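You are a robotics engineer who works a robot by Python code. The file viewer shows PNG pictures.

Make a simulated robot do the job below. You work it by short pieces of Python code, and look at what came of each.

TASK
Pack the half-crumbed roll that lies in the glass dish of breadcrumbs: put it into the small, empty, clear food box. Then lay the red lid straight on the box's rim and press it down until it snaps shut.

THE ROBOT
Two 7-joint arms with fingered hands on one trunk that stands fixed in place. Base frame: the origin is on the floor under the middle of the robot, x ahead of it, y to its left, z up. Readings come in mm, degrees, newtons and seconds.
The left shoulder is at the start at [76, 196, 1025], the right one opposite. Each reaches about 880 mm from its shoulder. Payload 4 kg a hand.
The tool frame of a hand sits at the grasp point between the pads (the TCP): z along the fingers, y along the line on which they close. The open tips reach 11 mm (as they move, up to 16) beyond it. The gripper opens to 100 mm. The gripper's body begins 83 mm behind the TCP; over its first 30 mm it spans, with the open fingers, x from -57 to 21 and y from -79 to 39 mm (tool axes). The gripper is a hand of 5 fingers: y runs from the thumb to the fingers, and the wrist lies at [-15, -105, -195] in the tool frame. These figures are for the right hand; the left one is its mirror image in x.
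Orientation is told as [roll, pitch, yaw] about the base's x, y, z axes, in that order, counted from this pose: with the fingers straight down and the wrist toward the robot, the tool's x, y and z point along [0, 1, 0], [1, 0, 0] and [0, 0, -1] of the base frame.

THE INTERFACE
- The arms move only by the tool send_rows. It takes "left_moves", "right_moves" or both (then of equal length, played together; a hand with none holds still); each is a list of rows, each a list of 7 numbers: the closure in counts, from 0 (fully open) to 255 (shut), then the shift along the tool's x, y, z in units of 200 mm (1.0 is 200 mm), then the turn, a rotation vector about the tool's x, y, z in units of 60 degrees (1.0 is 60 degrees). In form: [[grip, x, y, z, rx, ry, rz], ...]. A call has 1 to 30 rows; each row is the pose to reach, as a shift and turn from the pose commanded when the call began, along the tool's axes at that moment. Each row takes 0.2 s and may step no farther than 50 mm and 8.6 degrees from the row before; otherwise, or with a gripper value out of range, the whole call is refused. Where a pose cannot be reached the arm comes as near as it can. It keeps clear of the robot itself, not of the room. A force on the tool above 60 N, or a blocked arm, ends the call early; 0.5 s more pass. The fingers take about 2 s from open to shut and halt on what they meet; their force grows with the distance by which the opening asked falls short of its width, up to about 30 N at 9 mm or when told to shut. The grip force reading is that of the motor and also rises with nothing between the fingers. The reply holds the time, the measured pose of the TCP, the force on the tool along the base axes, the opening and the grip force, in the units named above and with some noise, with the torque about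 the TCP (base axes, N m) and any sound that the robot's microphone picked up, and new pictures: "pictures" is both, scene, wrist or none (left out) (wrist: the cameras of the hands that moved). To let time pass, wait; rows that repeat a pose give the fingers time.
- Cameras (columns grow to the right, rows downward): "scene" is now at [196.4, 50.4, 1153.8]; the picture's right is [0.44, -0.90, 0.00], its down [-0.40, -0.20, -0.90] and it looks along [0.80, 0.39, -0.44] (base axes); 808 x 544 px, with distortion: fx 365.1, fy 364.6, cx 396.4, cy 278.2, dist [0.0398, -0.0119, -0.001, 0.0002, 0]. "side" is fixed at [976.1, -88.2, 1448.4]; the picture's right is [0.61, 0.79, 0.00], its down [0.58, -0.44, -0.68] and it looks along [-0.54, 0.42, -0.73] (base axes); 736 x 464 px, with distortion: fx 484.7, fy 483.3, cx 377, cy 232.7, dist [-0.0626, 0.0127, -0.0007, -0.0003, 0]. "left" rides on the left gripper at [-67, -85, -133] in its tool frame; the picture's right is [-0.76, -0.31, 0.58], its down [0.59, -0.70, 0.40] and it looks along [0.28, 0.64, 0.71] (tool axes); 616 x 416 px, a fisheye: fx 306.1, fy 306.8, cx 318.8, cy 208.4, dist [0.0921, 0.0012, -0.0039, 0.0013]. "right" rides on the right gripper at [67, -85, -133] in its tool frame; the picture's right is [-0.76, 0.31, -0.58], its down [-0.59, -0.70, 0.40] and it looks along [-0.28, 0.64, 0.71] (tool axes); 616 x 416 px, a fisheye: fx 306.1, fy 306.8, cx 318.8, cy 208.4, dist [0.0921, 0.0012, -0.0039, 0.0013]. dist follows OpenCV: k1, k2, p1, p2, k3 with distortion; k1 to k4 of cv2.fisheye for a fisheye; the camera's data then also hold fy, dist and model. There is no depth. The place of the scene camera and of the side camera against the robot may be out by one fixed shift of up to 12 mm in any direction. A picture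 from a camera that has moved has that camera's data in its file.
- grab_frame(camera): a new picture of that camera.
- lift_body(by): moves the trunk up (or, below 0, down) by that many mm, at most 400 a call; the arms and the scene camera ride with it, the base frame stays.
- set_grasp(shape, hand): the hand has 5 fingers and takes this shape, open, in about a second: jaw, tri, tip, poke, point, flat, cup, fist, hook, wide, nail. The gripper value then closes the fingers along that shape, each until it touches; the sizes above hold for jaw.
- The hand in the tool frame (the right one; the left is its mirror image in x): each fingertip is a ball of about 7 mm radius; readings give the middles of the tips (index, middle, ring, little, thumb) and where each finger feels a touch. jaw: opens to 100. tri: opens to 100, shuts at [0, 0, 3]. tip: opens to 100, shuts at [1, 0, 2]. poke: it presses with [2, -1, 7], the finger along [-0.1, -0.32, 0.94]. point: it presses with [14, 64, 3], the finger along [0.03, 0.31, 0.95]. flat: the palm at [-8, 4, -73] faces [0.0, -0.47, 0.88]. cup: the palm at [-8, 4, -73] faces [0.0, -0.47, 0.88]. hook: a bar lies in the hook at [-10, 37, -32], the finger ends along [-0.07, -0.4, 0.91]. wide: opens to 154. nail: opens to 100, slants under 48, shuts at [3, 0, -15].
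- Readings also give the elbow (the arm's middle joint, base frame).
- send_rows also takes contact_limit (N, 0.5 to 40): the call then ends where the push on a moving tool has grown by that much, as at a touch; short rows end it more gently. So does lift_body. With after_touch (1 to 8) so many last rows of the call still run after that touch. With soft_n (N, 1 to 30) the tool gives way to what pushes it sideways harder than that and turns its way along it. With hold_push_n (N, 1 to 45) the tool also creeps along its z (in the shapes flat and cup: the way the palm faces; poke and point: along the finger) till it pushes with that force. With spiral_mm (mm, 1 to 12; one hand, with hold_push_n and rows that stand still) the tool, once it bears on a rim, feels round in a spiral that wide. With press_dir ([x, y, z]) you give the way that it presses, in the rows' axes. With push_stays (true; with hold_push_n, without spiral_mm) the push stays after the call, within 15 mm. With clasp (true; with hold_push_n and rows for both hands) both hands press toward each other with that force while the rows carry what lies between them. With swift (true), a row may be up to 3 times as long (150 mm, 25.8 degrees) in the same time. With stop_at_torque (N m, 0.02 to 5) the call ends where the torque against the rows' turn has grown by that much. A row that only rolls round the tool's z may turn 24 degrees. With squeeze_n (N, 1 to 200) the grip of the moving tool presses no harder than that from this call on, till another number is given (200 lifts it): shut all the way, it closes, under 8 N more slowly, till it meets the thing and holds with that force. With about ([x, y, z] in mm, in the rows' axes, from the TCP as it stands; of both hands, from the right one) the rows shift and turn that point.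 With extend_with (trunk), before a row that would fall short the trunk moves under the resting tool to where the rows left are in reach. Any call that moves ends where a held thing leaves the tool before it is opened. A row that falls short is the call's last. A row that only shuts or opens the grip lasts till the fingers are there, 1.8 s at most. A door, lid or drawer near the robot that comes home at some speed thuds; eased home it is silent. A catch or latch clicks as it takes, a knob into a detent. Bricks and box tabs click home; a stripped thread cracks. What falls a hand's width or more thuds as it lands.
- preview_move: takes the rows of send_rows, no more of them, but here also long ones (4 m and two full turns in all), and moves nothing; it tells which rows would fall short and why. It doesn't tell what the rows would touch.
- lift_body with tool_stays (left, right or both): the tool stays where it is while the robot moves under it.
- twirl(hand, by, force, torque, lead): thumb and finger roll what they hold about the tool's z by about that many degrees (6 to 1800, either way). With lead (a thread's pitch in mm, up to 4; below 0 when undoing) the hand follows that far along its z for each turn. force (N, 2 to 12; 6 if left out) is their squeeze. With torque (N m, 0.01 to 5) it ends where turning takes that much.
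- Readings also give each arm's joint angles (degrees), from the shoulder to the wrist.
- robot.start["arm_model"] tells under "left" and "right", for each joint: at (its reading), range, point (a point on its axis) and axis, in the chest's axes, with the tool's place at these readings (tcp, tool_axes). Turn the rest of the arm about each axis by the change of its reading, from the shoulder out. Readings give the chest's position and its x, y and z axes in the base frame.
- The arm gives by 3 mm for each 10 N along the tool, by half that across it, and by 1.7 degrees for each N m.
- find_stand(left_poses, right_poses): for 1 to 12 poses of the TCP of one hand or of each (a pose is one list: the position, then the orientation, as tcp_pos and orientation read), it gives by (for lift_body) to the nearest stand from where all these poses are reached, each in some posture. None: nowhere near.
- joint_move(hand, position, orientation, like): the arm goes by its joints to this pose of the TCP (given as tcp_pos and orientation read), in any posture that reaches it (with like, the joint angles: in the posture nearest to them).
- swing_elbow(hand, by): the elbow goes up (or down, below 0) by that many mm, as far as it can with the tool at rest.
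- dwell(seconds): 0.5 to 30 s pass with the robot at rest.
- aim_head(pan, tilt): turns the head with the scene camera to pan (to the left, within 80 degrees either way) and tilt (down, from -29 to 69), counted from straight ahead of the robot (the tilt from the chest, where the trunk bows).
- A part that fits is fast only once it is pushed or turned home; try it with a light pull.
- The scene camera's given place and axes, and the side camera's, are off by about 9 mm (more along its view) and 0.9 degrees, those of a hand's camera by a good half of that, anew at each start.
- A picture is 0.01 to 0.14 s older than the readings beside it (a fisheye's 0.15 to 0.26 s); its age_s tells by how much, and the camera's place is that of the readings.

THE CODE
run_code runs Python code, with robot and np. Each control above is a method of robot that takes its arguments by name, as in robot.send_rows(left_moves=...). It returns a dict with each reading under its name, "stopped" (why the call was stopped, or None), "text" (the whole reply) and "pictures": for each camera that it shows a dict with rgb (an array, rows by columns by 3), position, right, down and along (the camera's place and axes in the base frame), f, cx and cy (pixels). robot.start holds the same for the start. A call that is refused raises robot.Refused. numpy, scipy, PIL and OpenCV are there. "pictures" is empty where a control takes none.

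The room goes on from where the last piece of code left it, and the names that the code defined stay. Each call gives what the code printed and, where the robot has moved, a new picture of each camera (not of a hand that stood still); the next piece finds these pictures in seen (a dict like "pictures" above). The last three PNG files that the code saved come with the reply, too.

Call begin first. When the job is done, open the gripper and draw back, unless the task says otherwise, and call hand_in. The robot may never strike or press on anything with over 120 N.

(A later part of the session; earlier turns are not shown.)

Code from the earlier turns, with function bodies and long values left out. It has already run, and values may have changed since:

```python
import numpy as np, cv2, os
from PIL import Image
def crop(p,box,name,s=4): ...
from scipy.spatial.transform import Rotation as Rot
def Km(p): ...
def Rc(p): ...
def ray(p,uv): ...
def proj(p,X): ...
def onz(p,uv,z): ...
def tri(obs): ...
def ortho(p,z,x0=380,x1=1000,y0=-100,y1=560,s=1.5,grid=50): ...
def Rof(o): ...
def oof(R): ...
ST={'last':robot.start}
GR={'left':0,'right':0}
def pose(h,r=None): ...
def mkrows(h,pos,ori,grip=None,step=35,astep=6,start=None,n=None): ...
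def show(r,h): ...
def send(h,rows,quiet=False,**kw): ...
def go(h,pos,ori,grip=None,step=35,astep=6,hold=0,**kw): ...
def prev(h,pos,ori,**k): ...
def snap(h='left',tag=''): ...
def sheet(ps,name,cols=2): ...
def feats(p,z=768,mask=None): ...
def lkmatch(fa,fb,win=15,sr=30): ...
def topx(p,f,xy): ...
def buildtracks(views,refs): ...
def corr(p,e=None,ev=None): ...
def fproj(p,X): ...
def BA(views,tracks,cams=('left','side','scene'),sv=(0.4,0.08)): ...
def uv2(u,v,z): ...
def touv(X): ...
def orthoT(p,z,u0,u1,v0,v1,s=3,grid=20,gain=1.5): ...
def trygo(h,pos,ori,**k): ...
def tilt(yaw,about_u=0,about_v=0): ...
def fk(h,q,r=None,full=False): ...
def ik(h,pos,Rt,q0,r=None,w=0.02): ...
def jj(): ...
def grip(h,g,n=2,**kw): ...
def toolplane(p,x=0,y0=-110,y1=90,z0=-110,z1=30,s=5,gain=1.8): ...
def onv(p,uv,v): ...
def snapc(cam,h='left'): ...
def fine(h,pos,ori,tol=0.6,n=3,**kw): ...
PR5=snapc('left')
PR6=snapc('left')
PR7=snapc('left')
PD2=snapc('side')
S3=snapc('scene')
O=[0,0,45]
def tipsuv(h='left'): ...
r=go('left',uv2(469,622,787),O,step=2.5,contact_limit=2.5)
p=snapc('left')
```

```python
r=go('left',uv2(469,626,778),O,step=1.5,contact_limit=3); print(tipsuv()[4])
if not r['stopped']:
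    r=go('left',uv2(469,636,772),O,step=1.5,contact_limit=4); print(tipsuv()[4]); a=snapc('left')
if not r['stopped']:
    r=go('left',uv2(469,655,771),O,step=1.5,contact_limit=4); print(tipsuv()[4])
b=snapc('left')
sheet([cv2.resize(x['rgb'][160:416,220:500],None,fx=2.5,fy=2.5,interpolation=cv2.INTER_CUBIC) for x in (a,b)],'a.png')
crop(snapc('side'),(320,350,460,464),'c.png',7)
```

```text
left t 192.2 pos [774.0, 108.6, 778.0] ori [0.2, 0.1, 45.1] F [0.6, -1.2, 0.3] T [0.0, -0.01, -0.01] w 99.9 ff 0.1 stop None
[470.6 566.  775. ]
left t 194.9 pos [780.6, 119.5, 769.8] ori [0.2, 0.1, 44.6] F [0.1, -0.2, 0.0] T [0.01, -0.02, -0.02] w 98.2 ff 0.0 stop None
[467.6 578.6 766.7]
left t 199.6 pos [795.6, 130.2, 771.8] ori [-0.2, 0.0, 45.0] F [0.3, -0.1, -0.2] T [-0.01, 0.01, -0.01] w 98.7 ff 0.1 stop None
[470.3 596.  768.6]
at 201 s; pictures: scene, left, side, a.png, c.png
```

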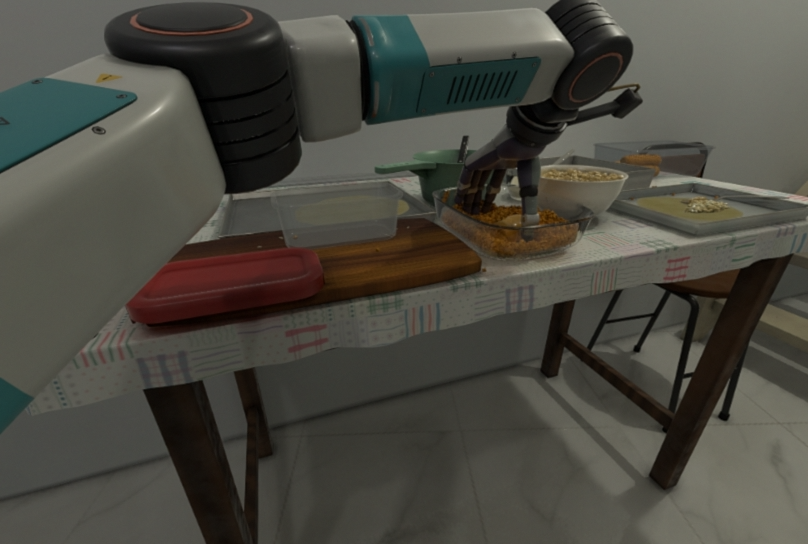

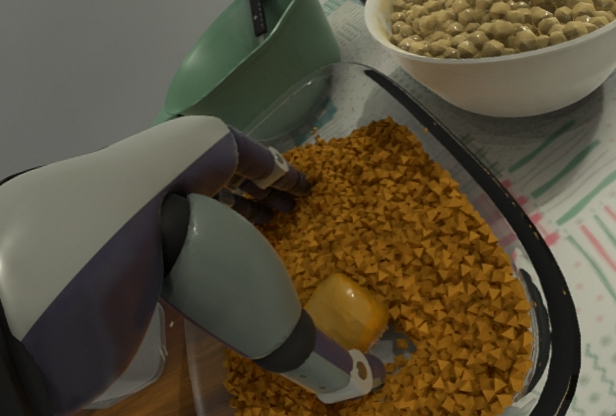

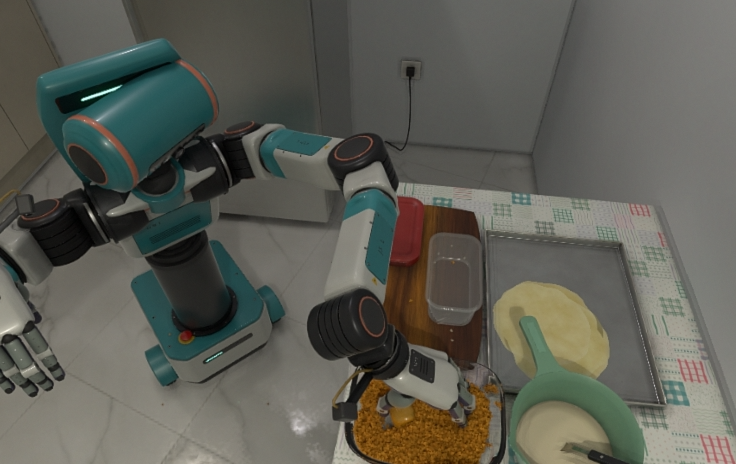

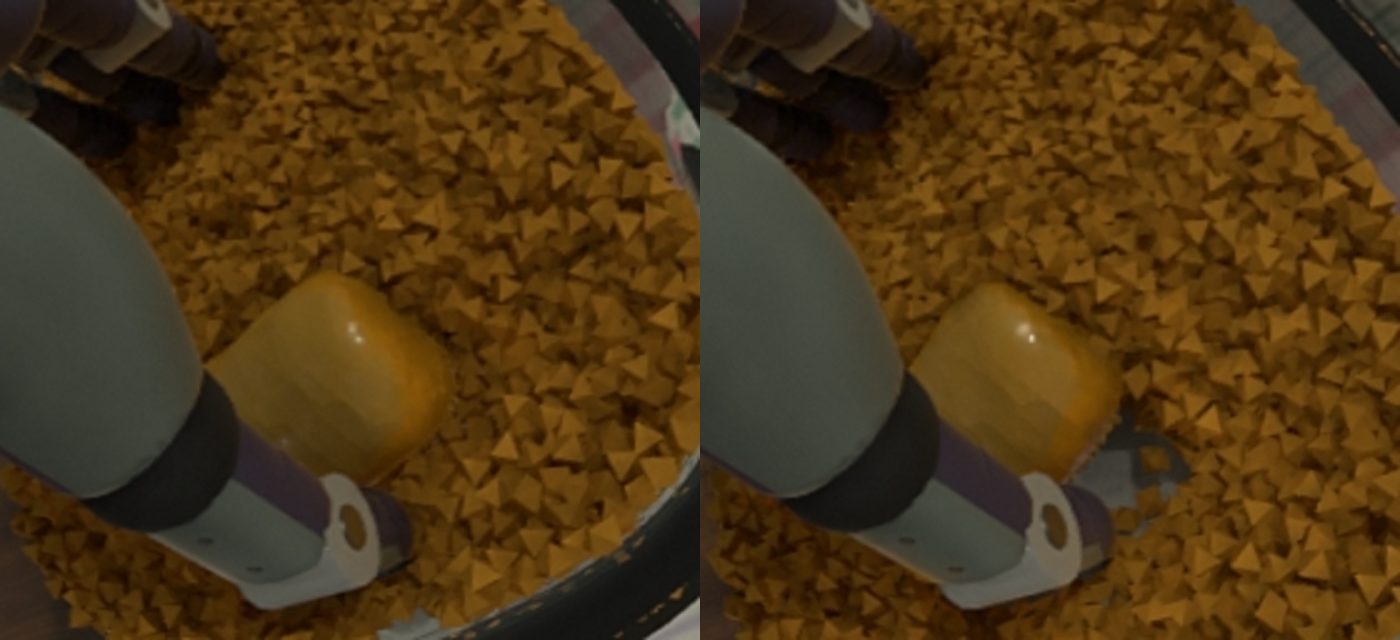

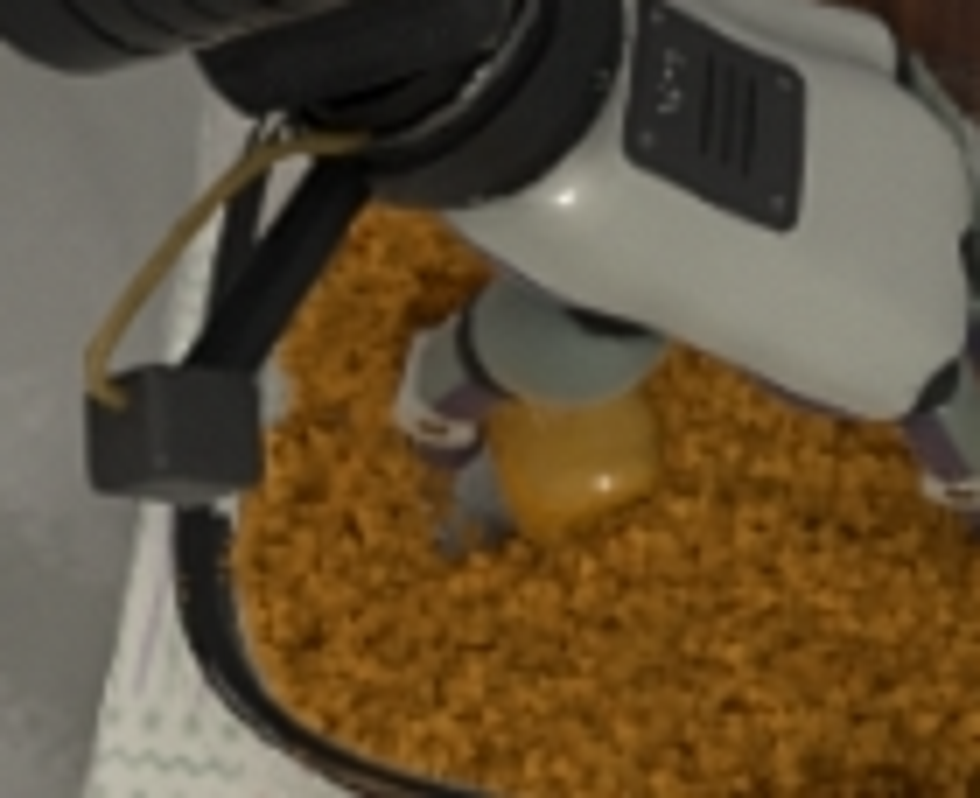

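```python
go('left',uv2(469,651,775),O,step=2,quiet=True)
go('left',uv2(469,651,830),O,step=4)
go('left',uv2(415,660,850),O,step=20); PR6=snapc('left')
go('left',uv2(440,590,840),O,step=20); PR5=snapc('left')
trygo('left',uv2(380,700,880),[0,0,45]); PR7=snapc('left'); PD2=snapc('side')
sheet([orthoT(p,772,400,530,570,660,s=5,grid=10) for p in (PR5,PR6,PR7,PD2)],'a.png',2)
for p in (PR5,PR6,PR7,PD2): print(touv(p['position']))
S3=snapc('scene'); crop(S3,(440,170,620,270),'b.png',7)
```

```text
left t 205.3 pos [793.8, 129.0, 830.8] ori [0.1, -0.1, 45.3] F [-0.3, 0.3, 0.1] T [-0.03, -0.02, 0.02] w 98.7 ff 0.1 stop None
left t 206.4 pos [759.2, 172.4, 850.2] ori [0.0, -0.1, 45.3] F [0.4, -0.2, 0.4] T [0.0, -0.02, 0.0] w 98.7 ff 0.1 stop None
left t 208.1 pos [728.7, 105.9, 839.6] ori [0.0, -0.1, 44.7] F [0.9, 0.2, -0.2] T [0.06, 0.02, -0.02] w 98.7 ff 0.1 stop None
left t 209.9 pos [763.7, 226.8, 880.8] ori [-0.2, 0.2, 44.7] F [-0.6, -0.8, 0.2] T [0.0, -0.05, -0.04] w 98.7 ff 0.0 stop None
[500.7 511.4 963.8]
[476.3 578.8 973.2]
[ 439.9  620.1 1005.9]
[ 749.1  617.7 1450.7]
at 211 s; pictures: scene, left, side, a.png, b.png
```

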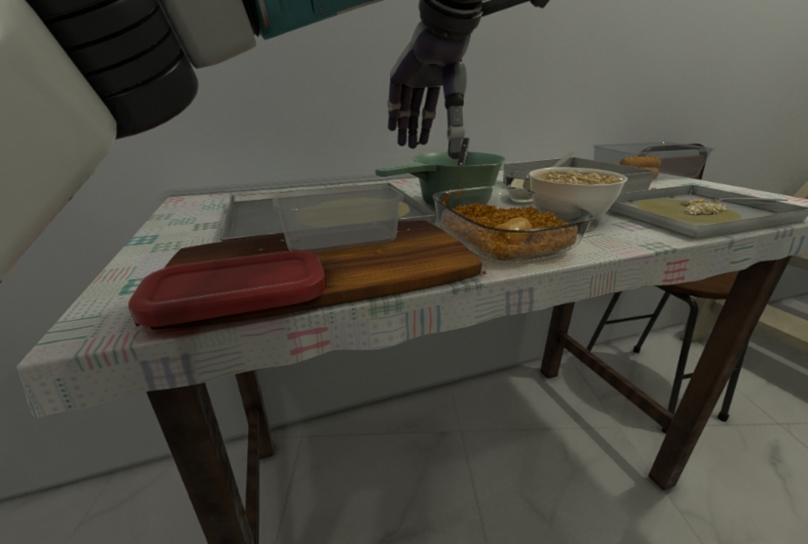

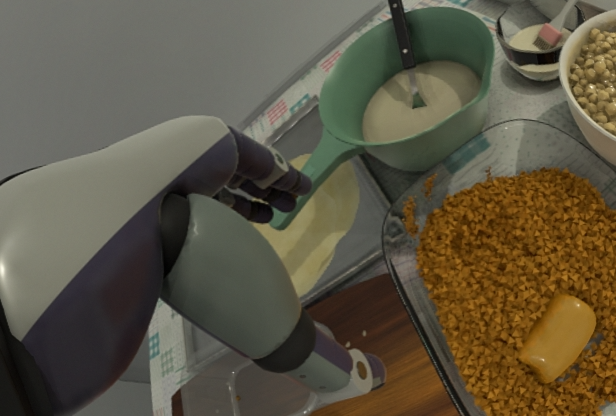

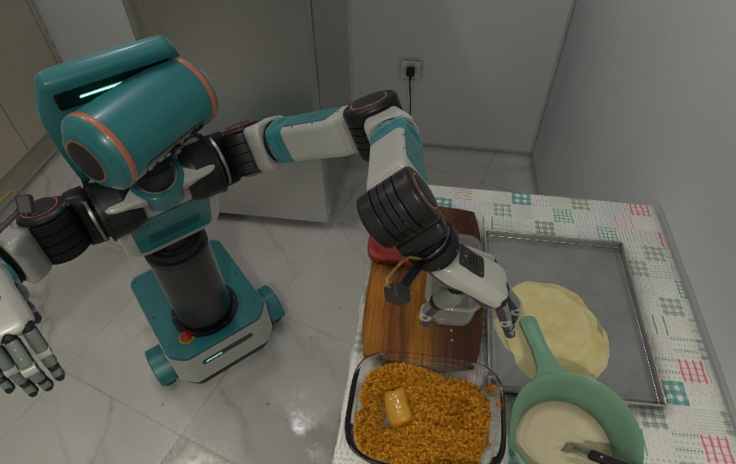

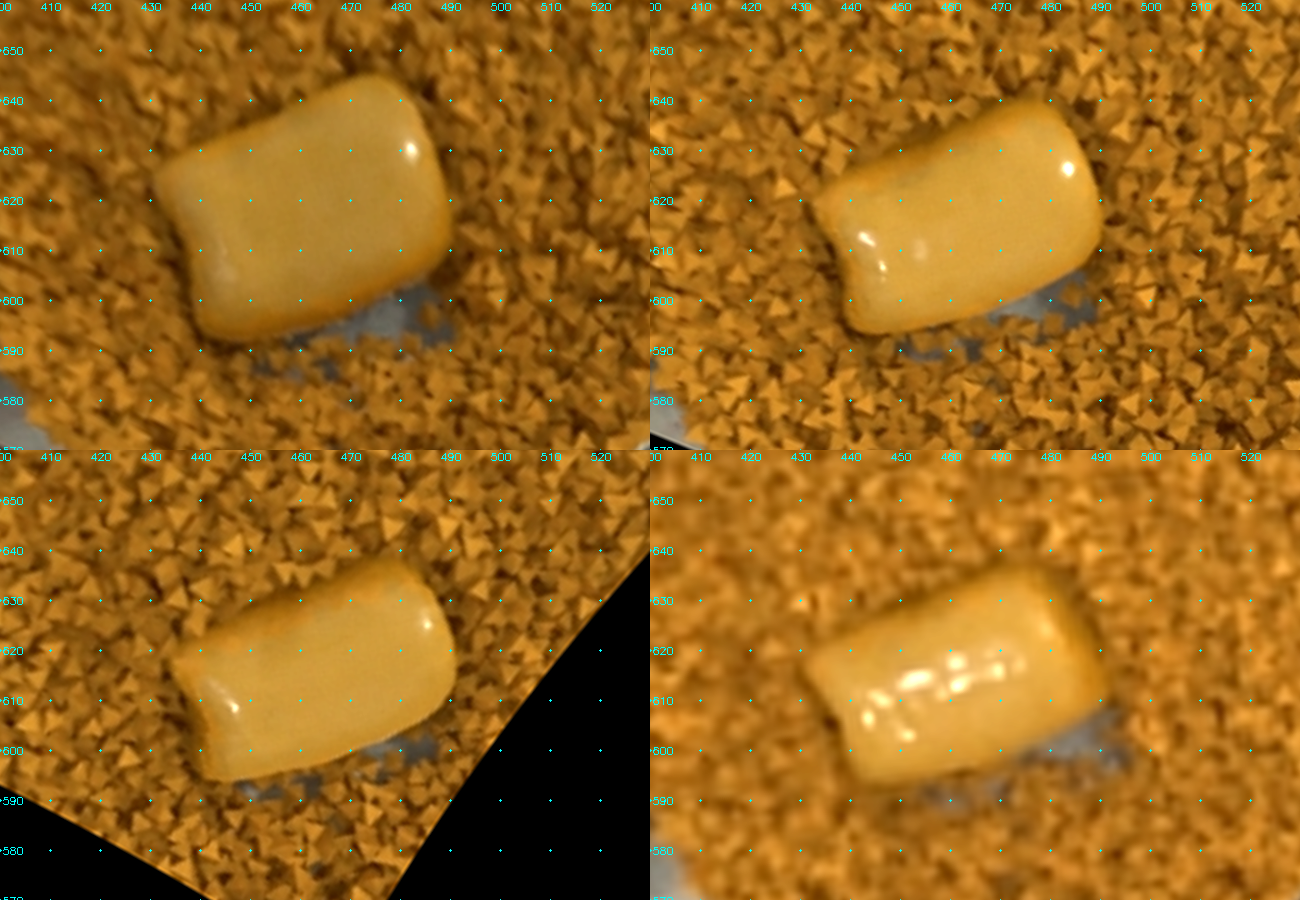

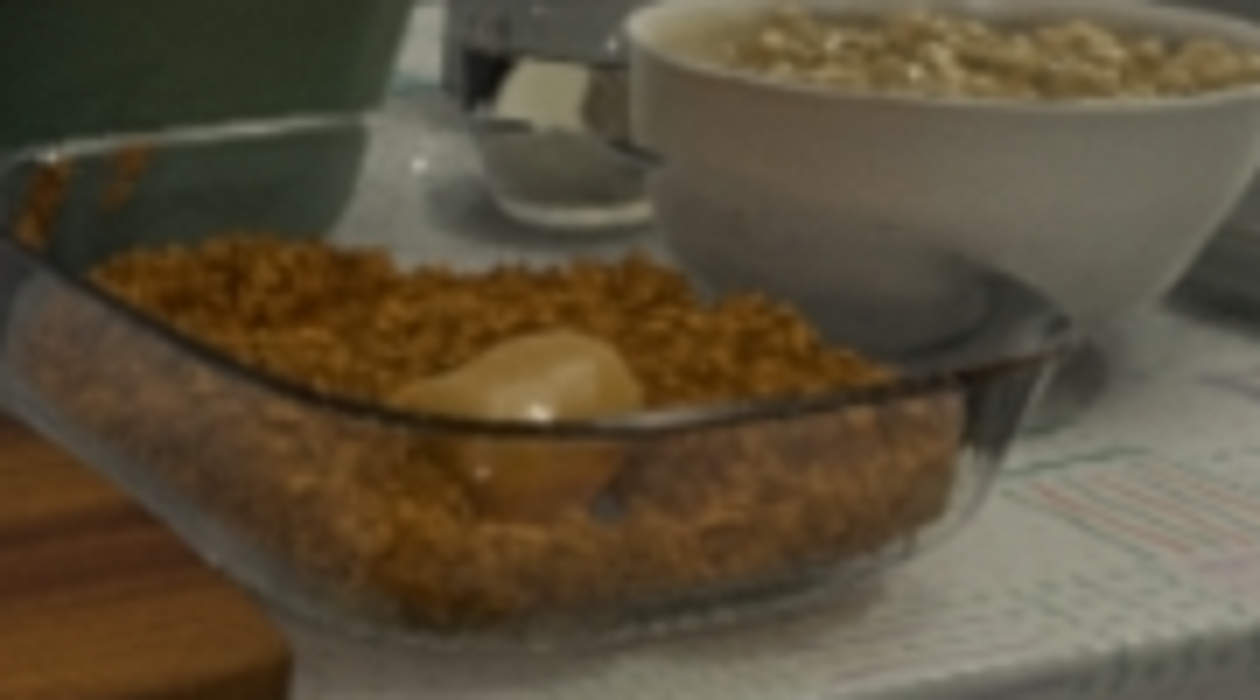

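```python
O=[0,0,65]
ax=np.array([np.cos(np.radians(20)),np.sin(np.radians(20))]); c=np.array([463.5,614.3])+6.5*ax
trygo('left',uv2(*c,860),O,grip=120,step=25); jj()
fine('left',uv2(*c,815),O); print(tipsuv()); a=snapc('left')
r=go('left',uv2(*c,769),O,step=2.5,contact_limit=3); print(tipsuv()); jj()
b=snapc('left')
sheet([cv2.resize(x['rgb'][160:416,220:500],None,fx=2.5,fy=2.5,interpolation=cv2.INTER_CUBIC) for x in (a,b)],'a.png')
crop(snapc('side'),(320,350,460,464),'c.png',7)
```

```text
left t 212.9 pos [767.3, 103.4, 859.0] ori [0.2, 0.2, 65.2] F [-0.9, -0.6, 0.1] T [0.02, 0.02, 0.03] w 55.3 ff 0.0 stop None
   q [141.3, 4.3, -99.5, 44.0, 75.5, -110.2, 94.2] elbow [458.7, 190.5, 969.7] chest [129.0, 0.0, 833.9]
  at uvz [470.2 617.4 815.7] [-0.2, 0.0, 64.9] F [0.1, 0.3, 0.1] w 52.9 None
[[464.8 651.  811.3]
 [447.7 645.  812.1]
 [433.2 639.9 815.3]
 [418.7 636.4 829.2]
 [481.4 585.2 812.5]]
left t 220.9 pos [767.8, 102.2, 768.4] ori [-0.1, 0.0, 65.0] F [0.2, 0.5, 0.1] T [0.01, -0.01, 0.03] w 52.9 ff 0.1 stop None
[[463.9 648.8 764.5]
 [448.2 642.8 764.8]
 [433.6 637.7 768.1]
 [419.1 634.1 781.9]
 [481.9 583.  765.2]]
   q [135.7, 10.0, -101.5, 58.5, 75.2, -106.0, 106.0] elbow [472.2, 228.3, 933.0] chest [130.9, -0.5, 830.6]
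at 225 s; pictures: scene, left, side, a.png, c.png
```

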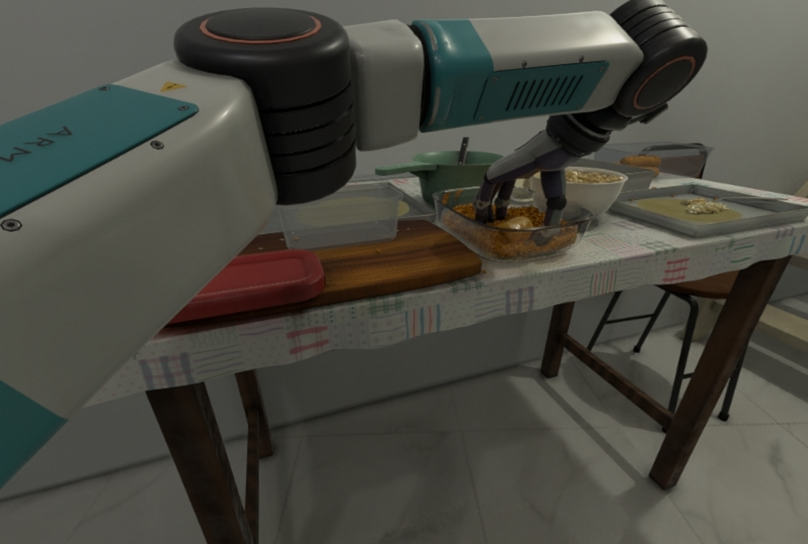

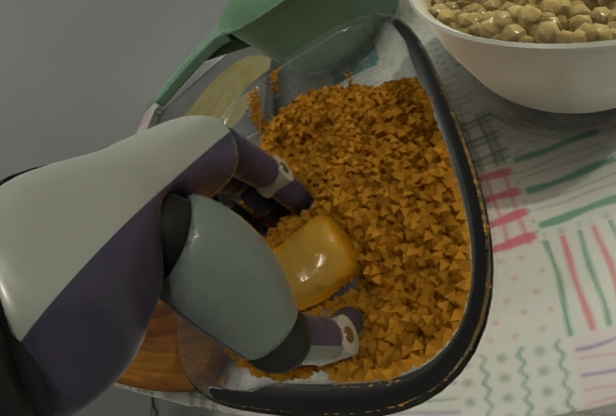

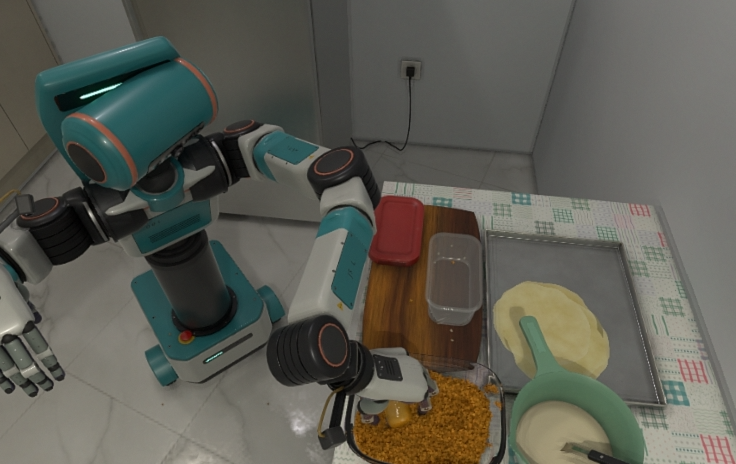

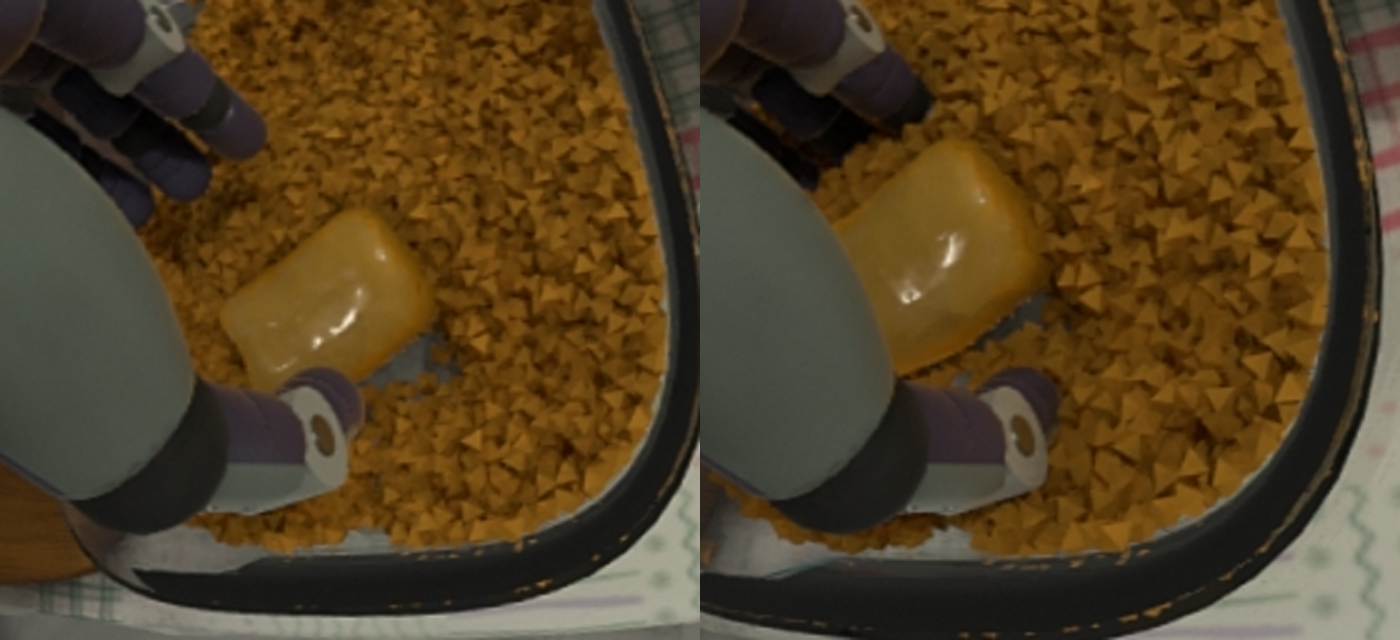

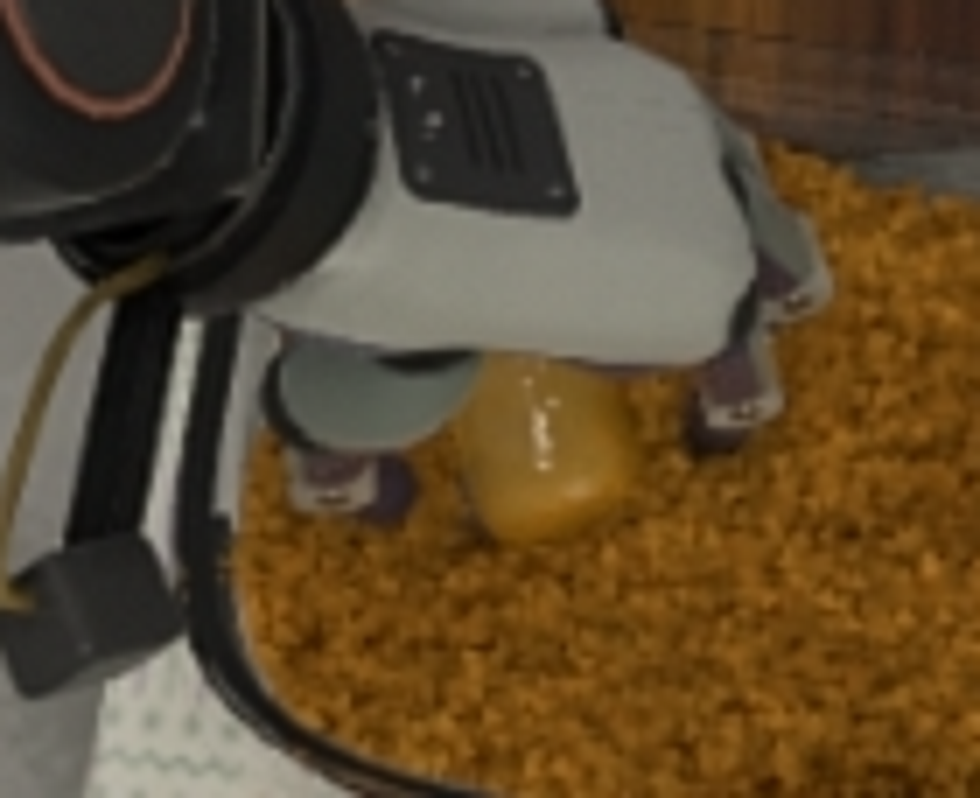

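```python
ims=[]
for g in (178,204):
    r=send('left',[[g,0,0,0,0,0,0]]*2); print(r['left_fingertips'],[l for l in r['text'].split('\n') if 'touch' in l or 'left_mean' in l])
    ims.append(robot.grab_frame(camera='left')['pictures']['left']['rgb'][160:400,230:430])
sheet([cv2.resize(i,None,fx=3,fy=3,interpolation=cv2.INTER_CUBIC) for i in ims],'a.png',2)
crop(robot.grab_frame(camera='scene')['pictures']['scene'],(440,170,620,270),'b.png',7)
```

```text
left t 230.4 pos [767.9, 102.4, 768.2] ori [-0.1, 0.0, 64.9] F [1.1, 0.5, 0.3] T [-0.02, 0.01, -0.01] w 32.0 ff 4.7 stop None
[[-6.3, 20.8, 2.2], [10.4, 21.8, 2.6], [28.1, 18.9, 0.7], [43.3, 18.9, -12.0], [-1.1, -20.8, 2.3]] ['left_mean force: [0.07, 0.49, 0.35]']
left t 232.2 pos [767.9, 102.4, 768.3] ori [-0.1, 0.0, 64.9] F [0.2, 1.0, 0.5] T [0.02, 0.01, 0.03] w 27.7 ff 5.3 stop None
[[-6.4, 19.0, 4.2], [10.7, 19.9, 3.4], [28.1, 17.0, 0.8], [43.0, 16.6, -11.8], [-1.2, -19.7, 2.3]] ['left_mean force: [0.56, 1.31, 0.3]']
at 234 s; pictures: scene, left, side, a.png, b.png
```

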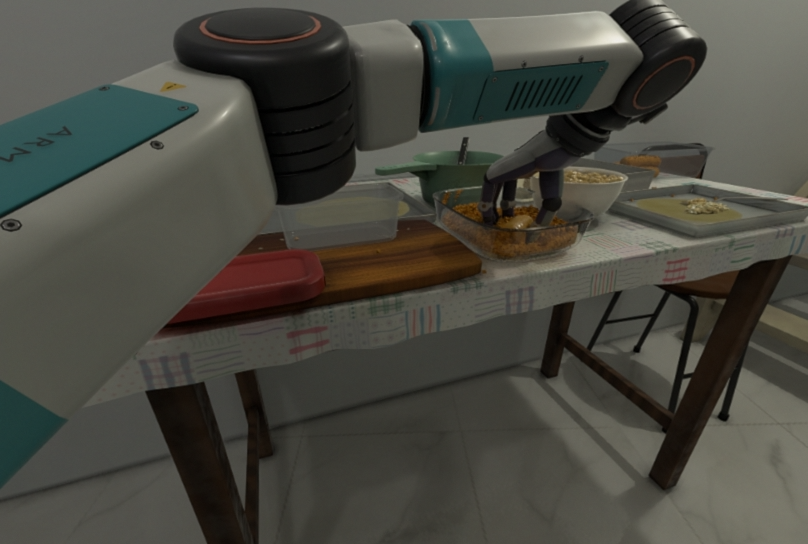

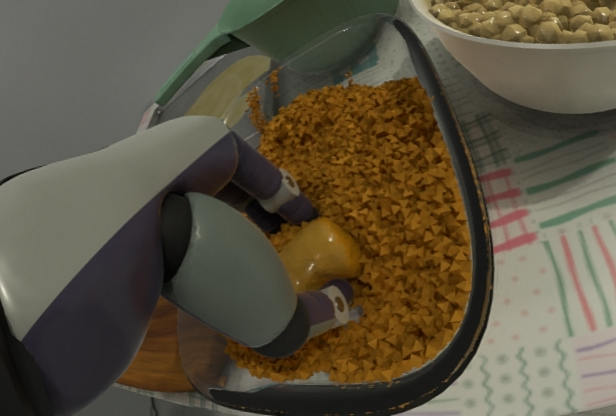

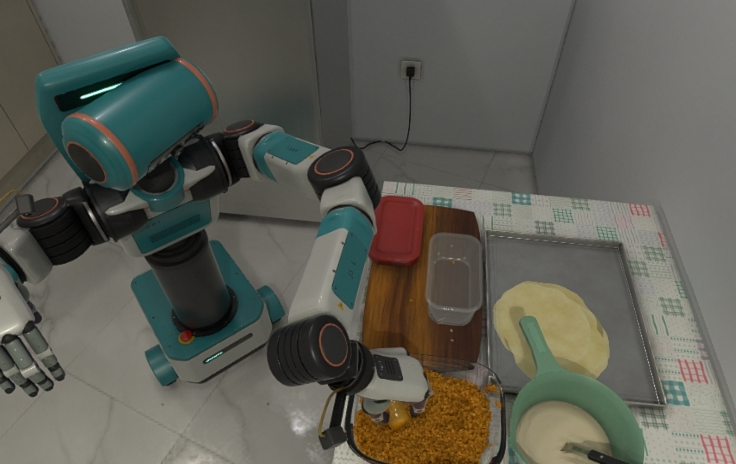

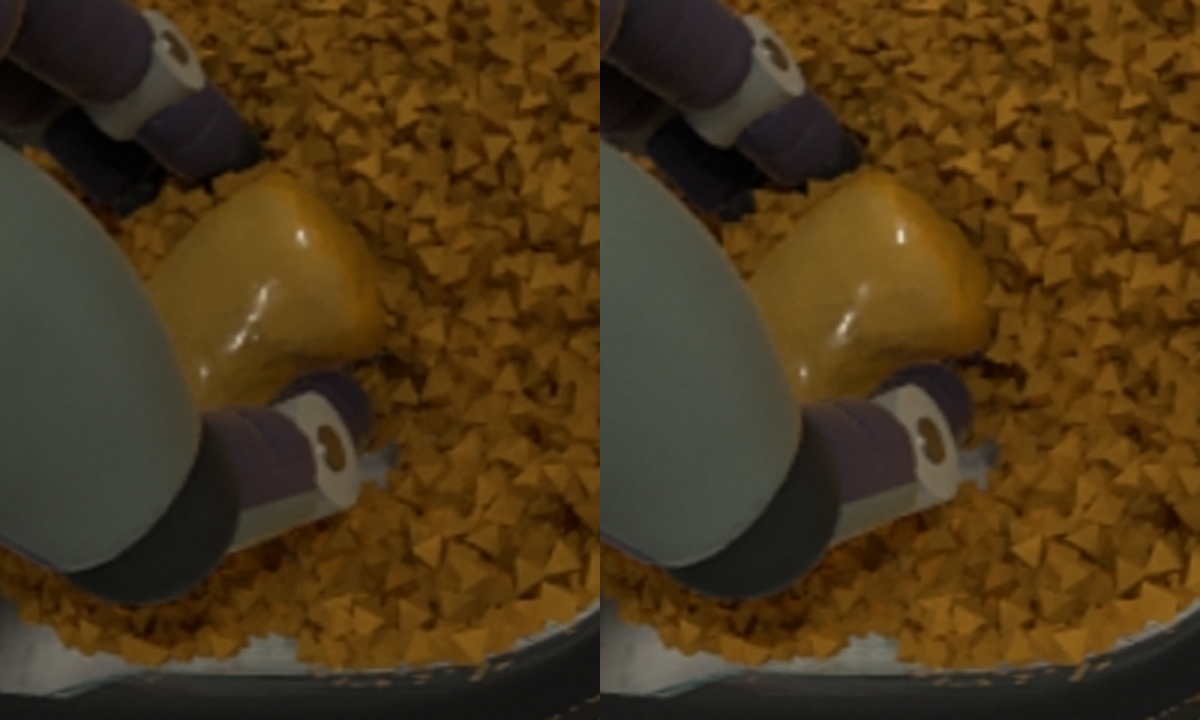

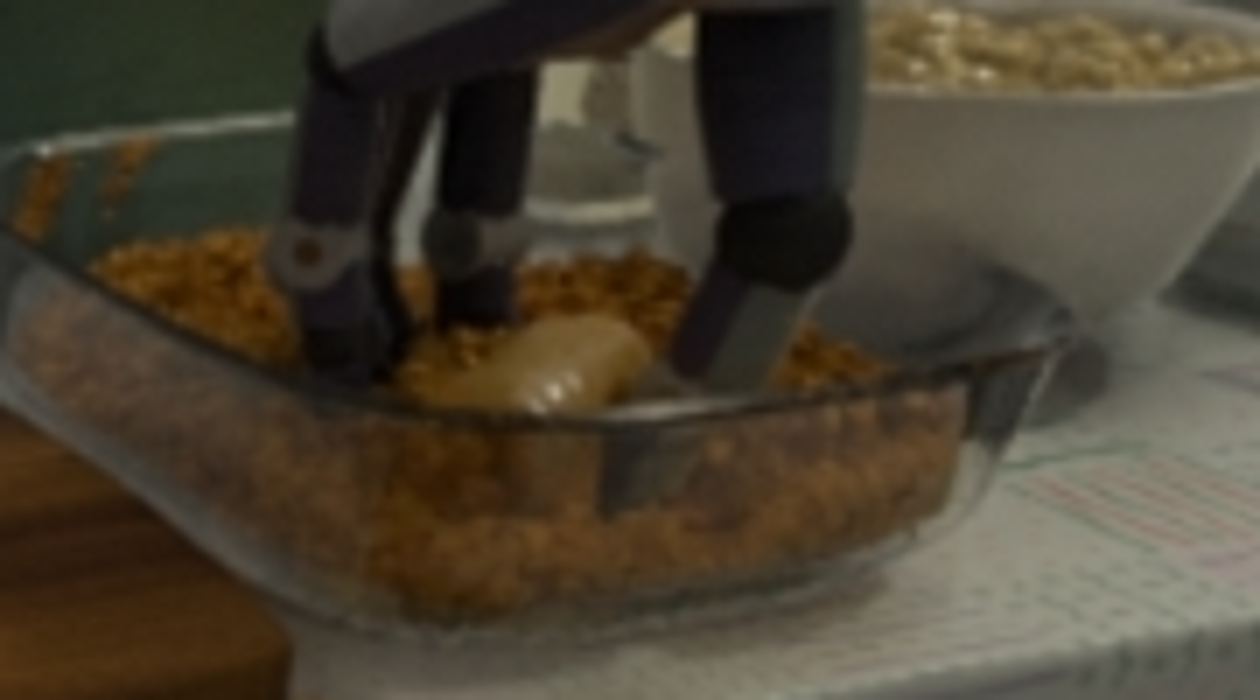

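```python
r=go('left',uv2(*c,812),O,step=2.5,hold=2,squeeze_n=3.5); print(r['left_fingertips'],[l for l in r['text'].split('\n') if 'touch' in l or 'left_mean' in l])
p=snapc('left'); Image.fromarray(cv2.resize(p['rgb'][120:416,180:520],None,fx=3,fy=3,interpolation=cv2.INTER_CUBIC)).save('a.png')
crop(snapc('scene'),(440,150,620,270),'b.png',7); show(ST['last'],'left')
```

```text
left t 242.4 pos [767.9, 103.6, 811.7] ori [-0.1, 0.0, 64.9] F [0.4, 1.1, -0.2] T [0.0, 0.0, -0.02] w 22.3 ff 3.7 stop None
[[-5.5, 18.5, 4.5], [10.6, 18.2, 3.6], [28.1, 14.6, 1.5], [41.5, 14.6, -11.9], [-0.7, -19.3, 2.5]] ['left_mean force: [0.24, 1.44, -0.93]']
left t 245.3 pos [767.9, 103.7, 811.6] ori [-0.1, 0.0, 64.9] F [0.7, 0.7, 0.1] T [-0.05, 0.01, 0.01] w 22.3 ff 3.3 stop None
at 246 s; pictures: scene, left, side, a.png, b.png
```

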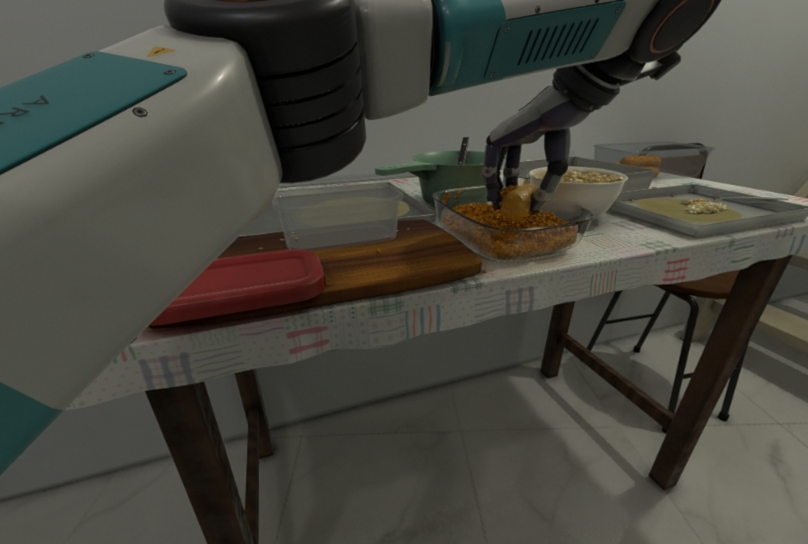

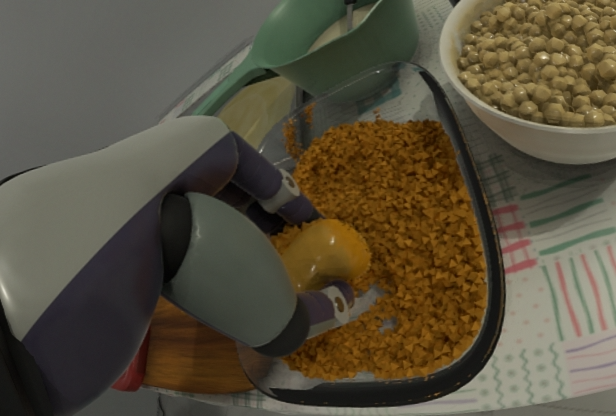

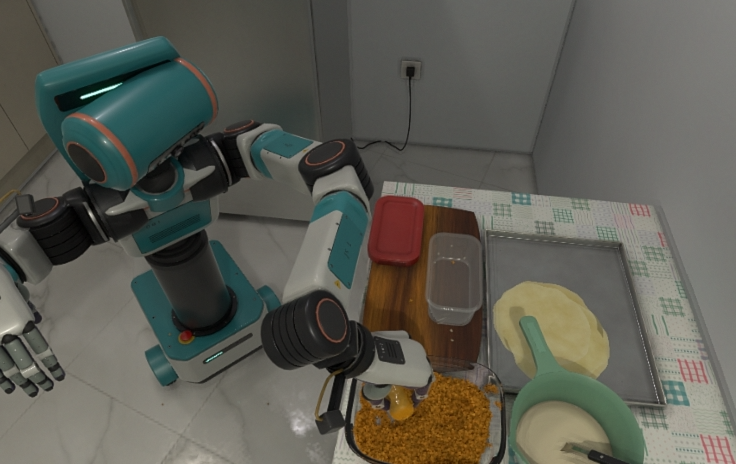

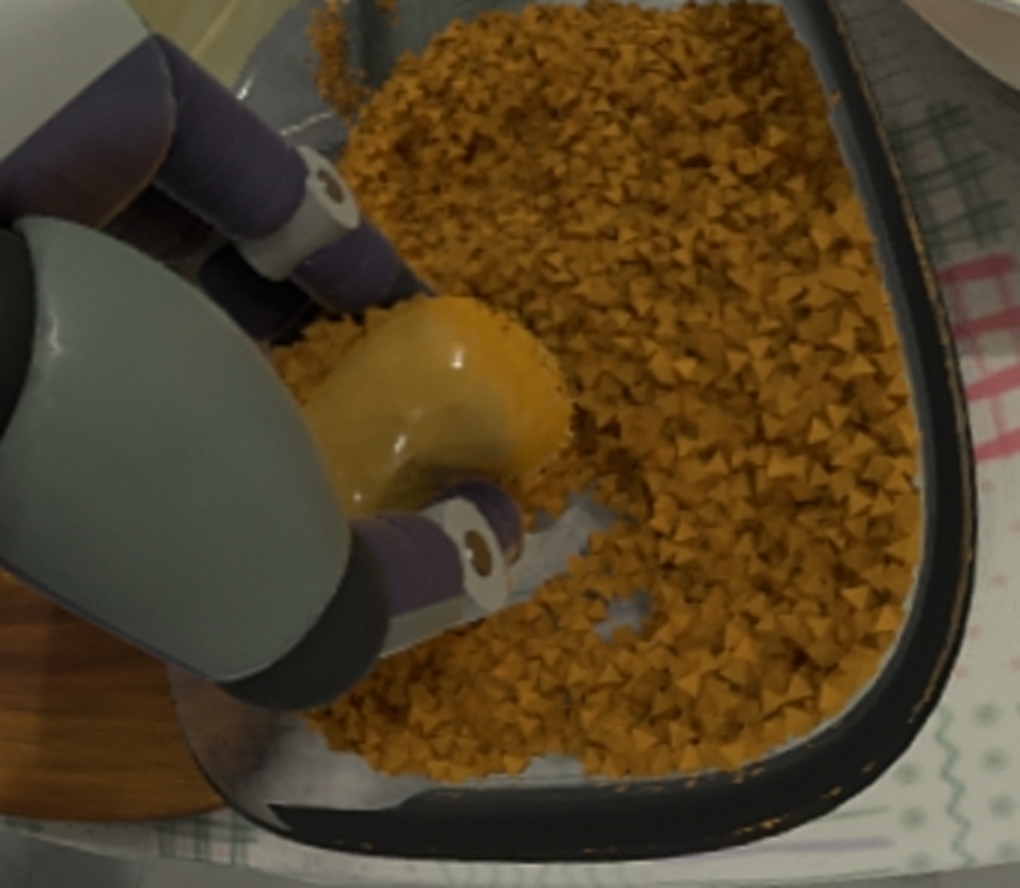

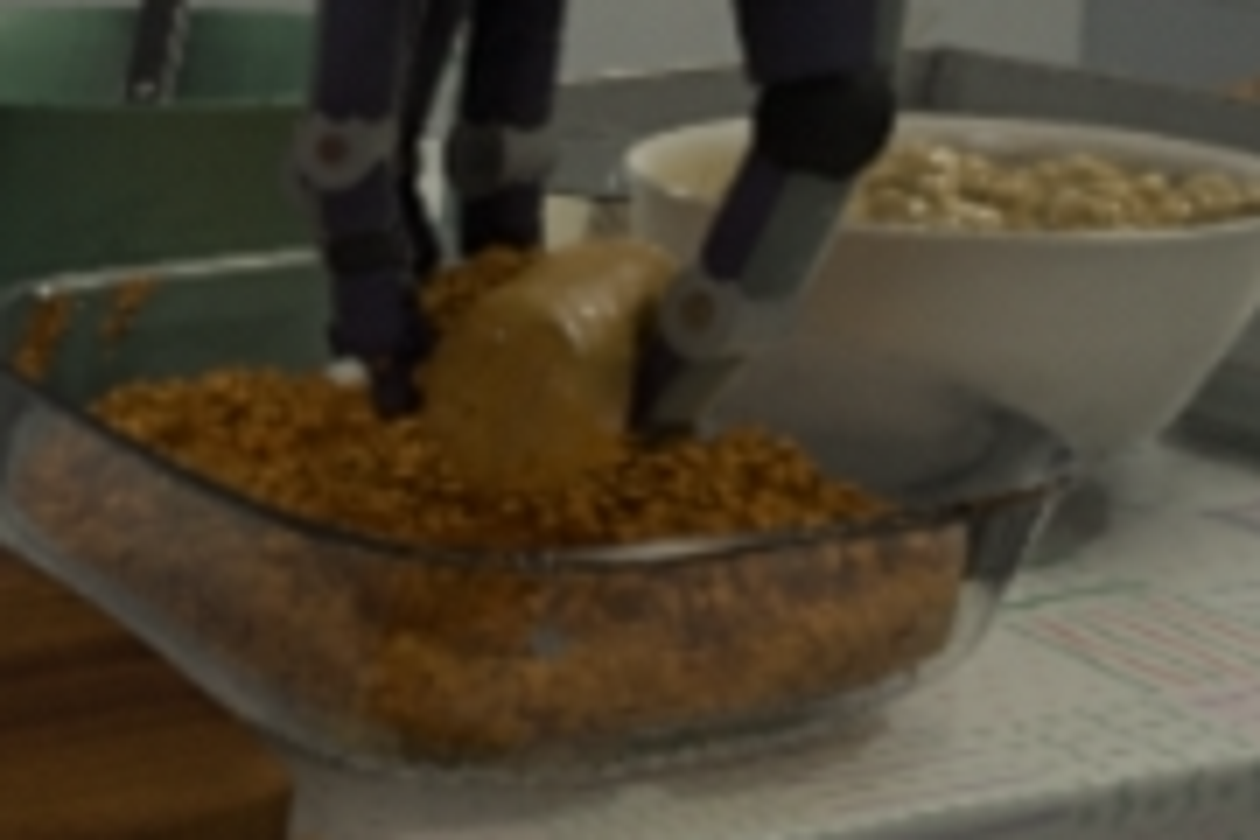

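```python
trygo('left',uv2(478,640,826),[0,0,30],step=8,astep=4); jj()
Rb=Rof([0,0,30])
def about_tool(R,axis,deg): return R@Rot.from_rotvec(np.array(axis,float)*deg,degrees=True).as_matrix()
Rtl=about_tool(Rb,[0,1,0],-42); print('tool x',Rtl[:,0]*100)
r=trygo('left',uv2(478,640,826),Rtl,astep=4,hold=3); jj()
p=snapc('left'); Image.fromarray(cv2.resize(p['rgb'][120:416,180:520],None,fx=3,fy=3,interpolation=cv2.INTER_CUBIC)).save('a.png')
crop(snapc('scene'),(420,150,600,270),'b.png',7); show(ST['last'],'left')
```

```text
left t 253.0 pos [789.1, 115.4, 827.3] ori [-0.1, 0.1, 30.6] F [0.1, -0.1, -0.8] T [-0.01, -0.02, 0.02] w 22.2 ff 3.0 stop None
   q [139.5, 18.7, -96.4, 64.1, 74.0, -90.8, 72.8] elbow [457.4, 277.4, 951.5] chest [131.1, -0.3, 830.4]
tool x [-37.2  64.4 -66.9]
left t 256.6 pos [792.5, 114.8, 826.2] ori [-41.9, 0.0, 29.8] F [0.5, 0.0, 0.1] T [-0.01, 0.04, -0.04] w 22.2 ff 3.5 stop None
   q [131.2, 42.7, -88.4, 92.5, 66.0, -60.5, 101.8] elbow [413.9, 406.5, 893.6] chest [132.2, 0.6, 827.9]
left t 259.6 pos [792.5, 114.8, 826.3] ori [-41.9, 0.0, 29.8] F [1.8, 0.3, -0.1] T [0.01, -0.04, 0.04] w 22.2 ff 3.6 stop None
at 260 s; pictures: scene, left, side, a.png, b.png
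```

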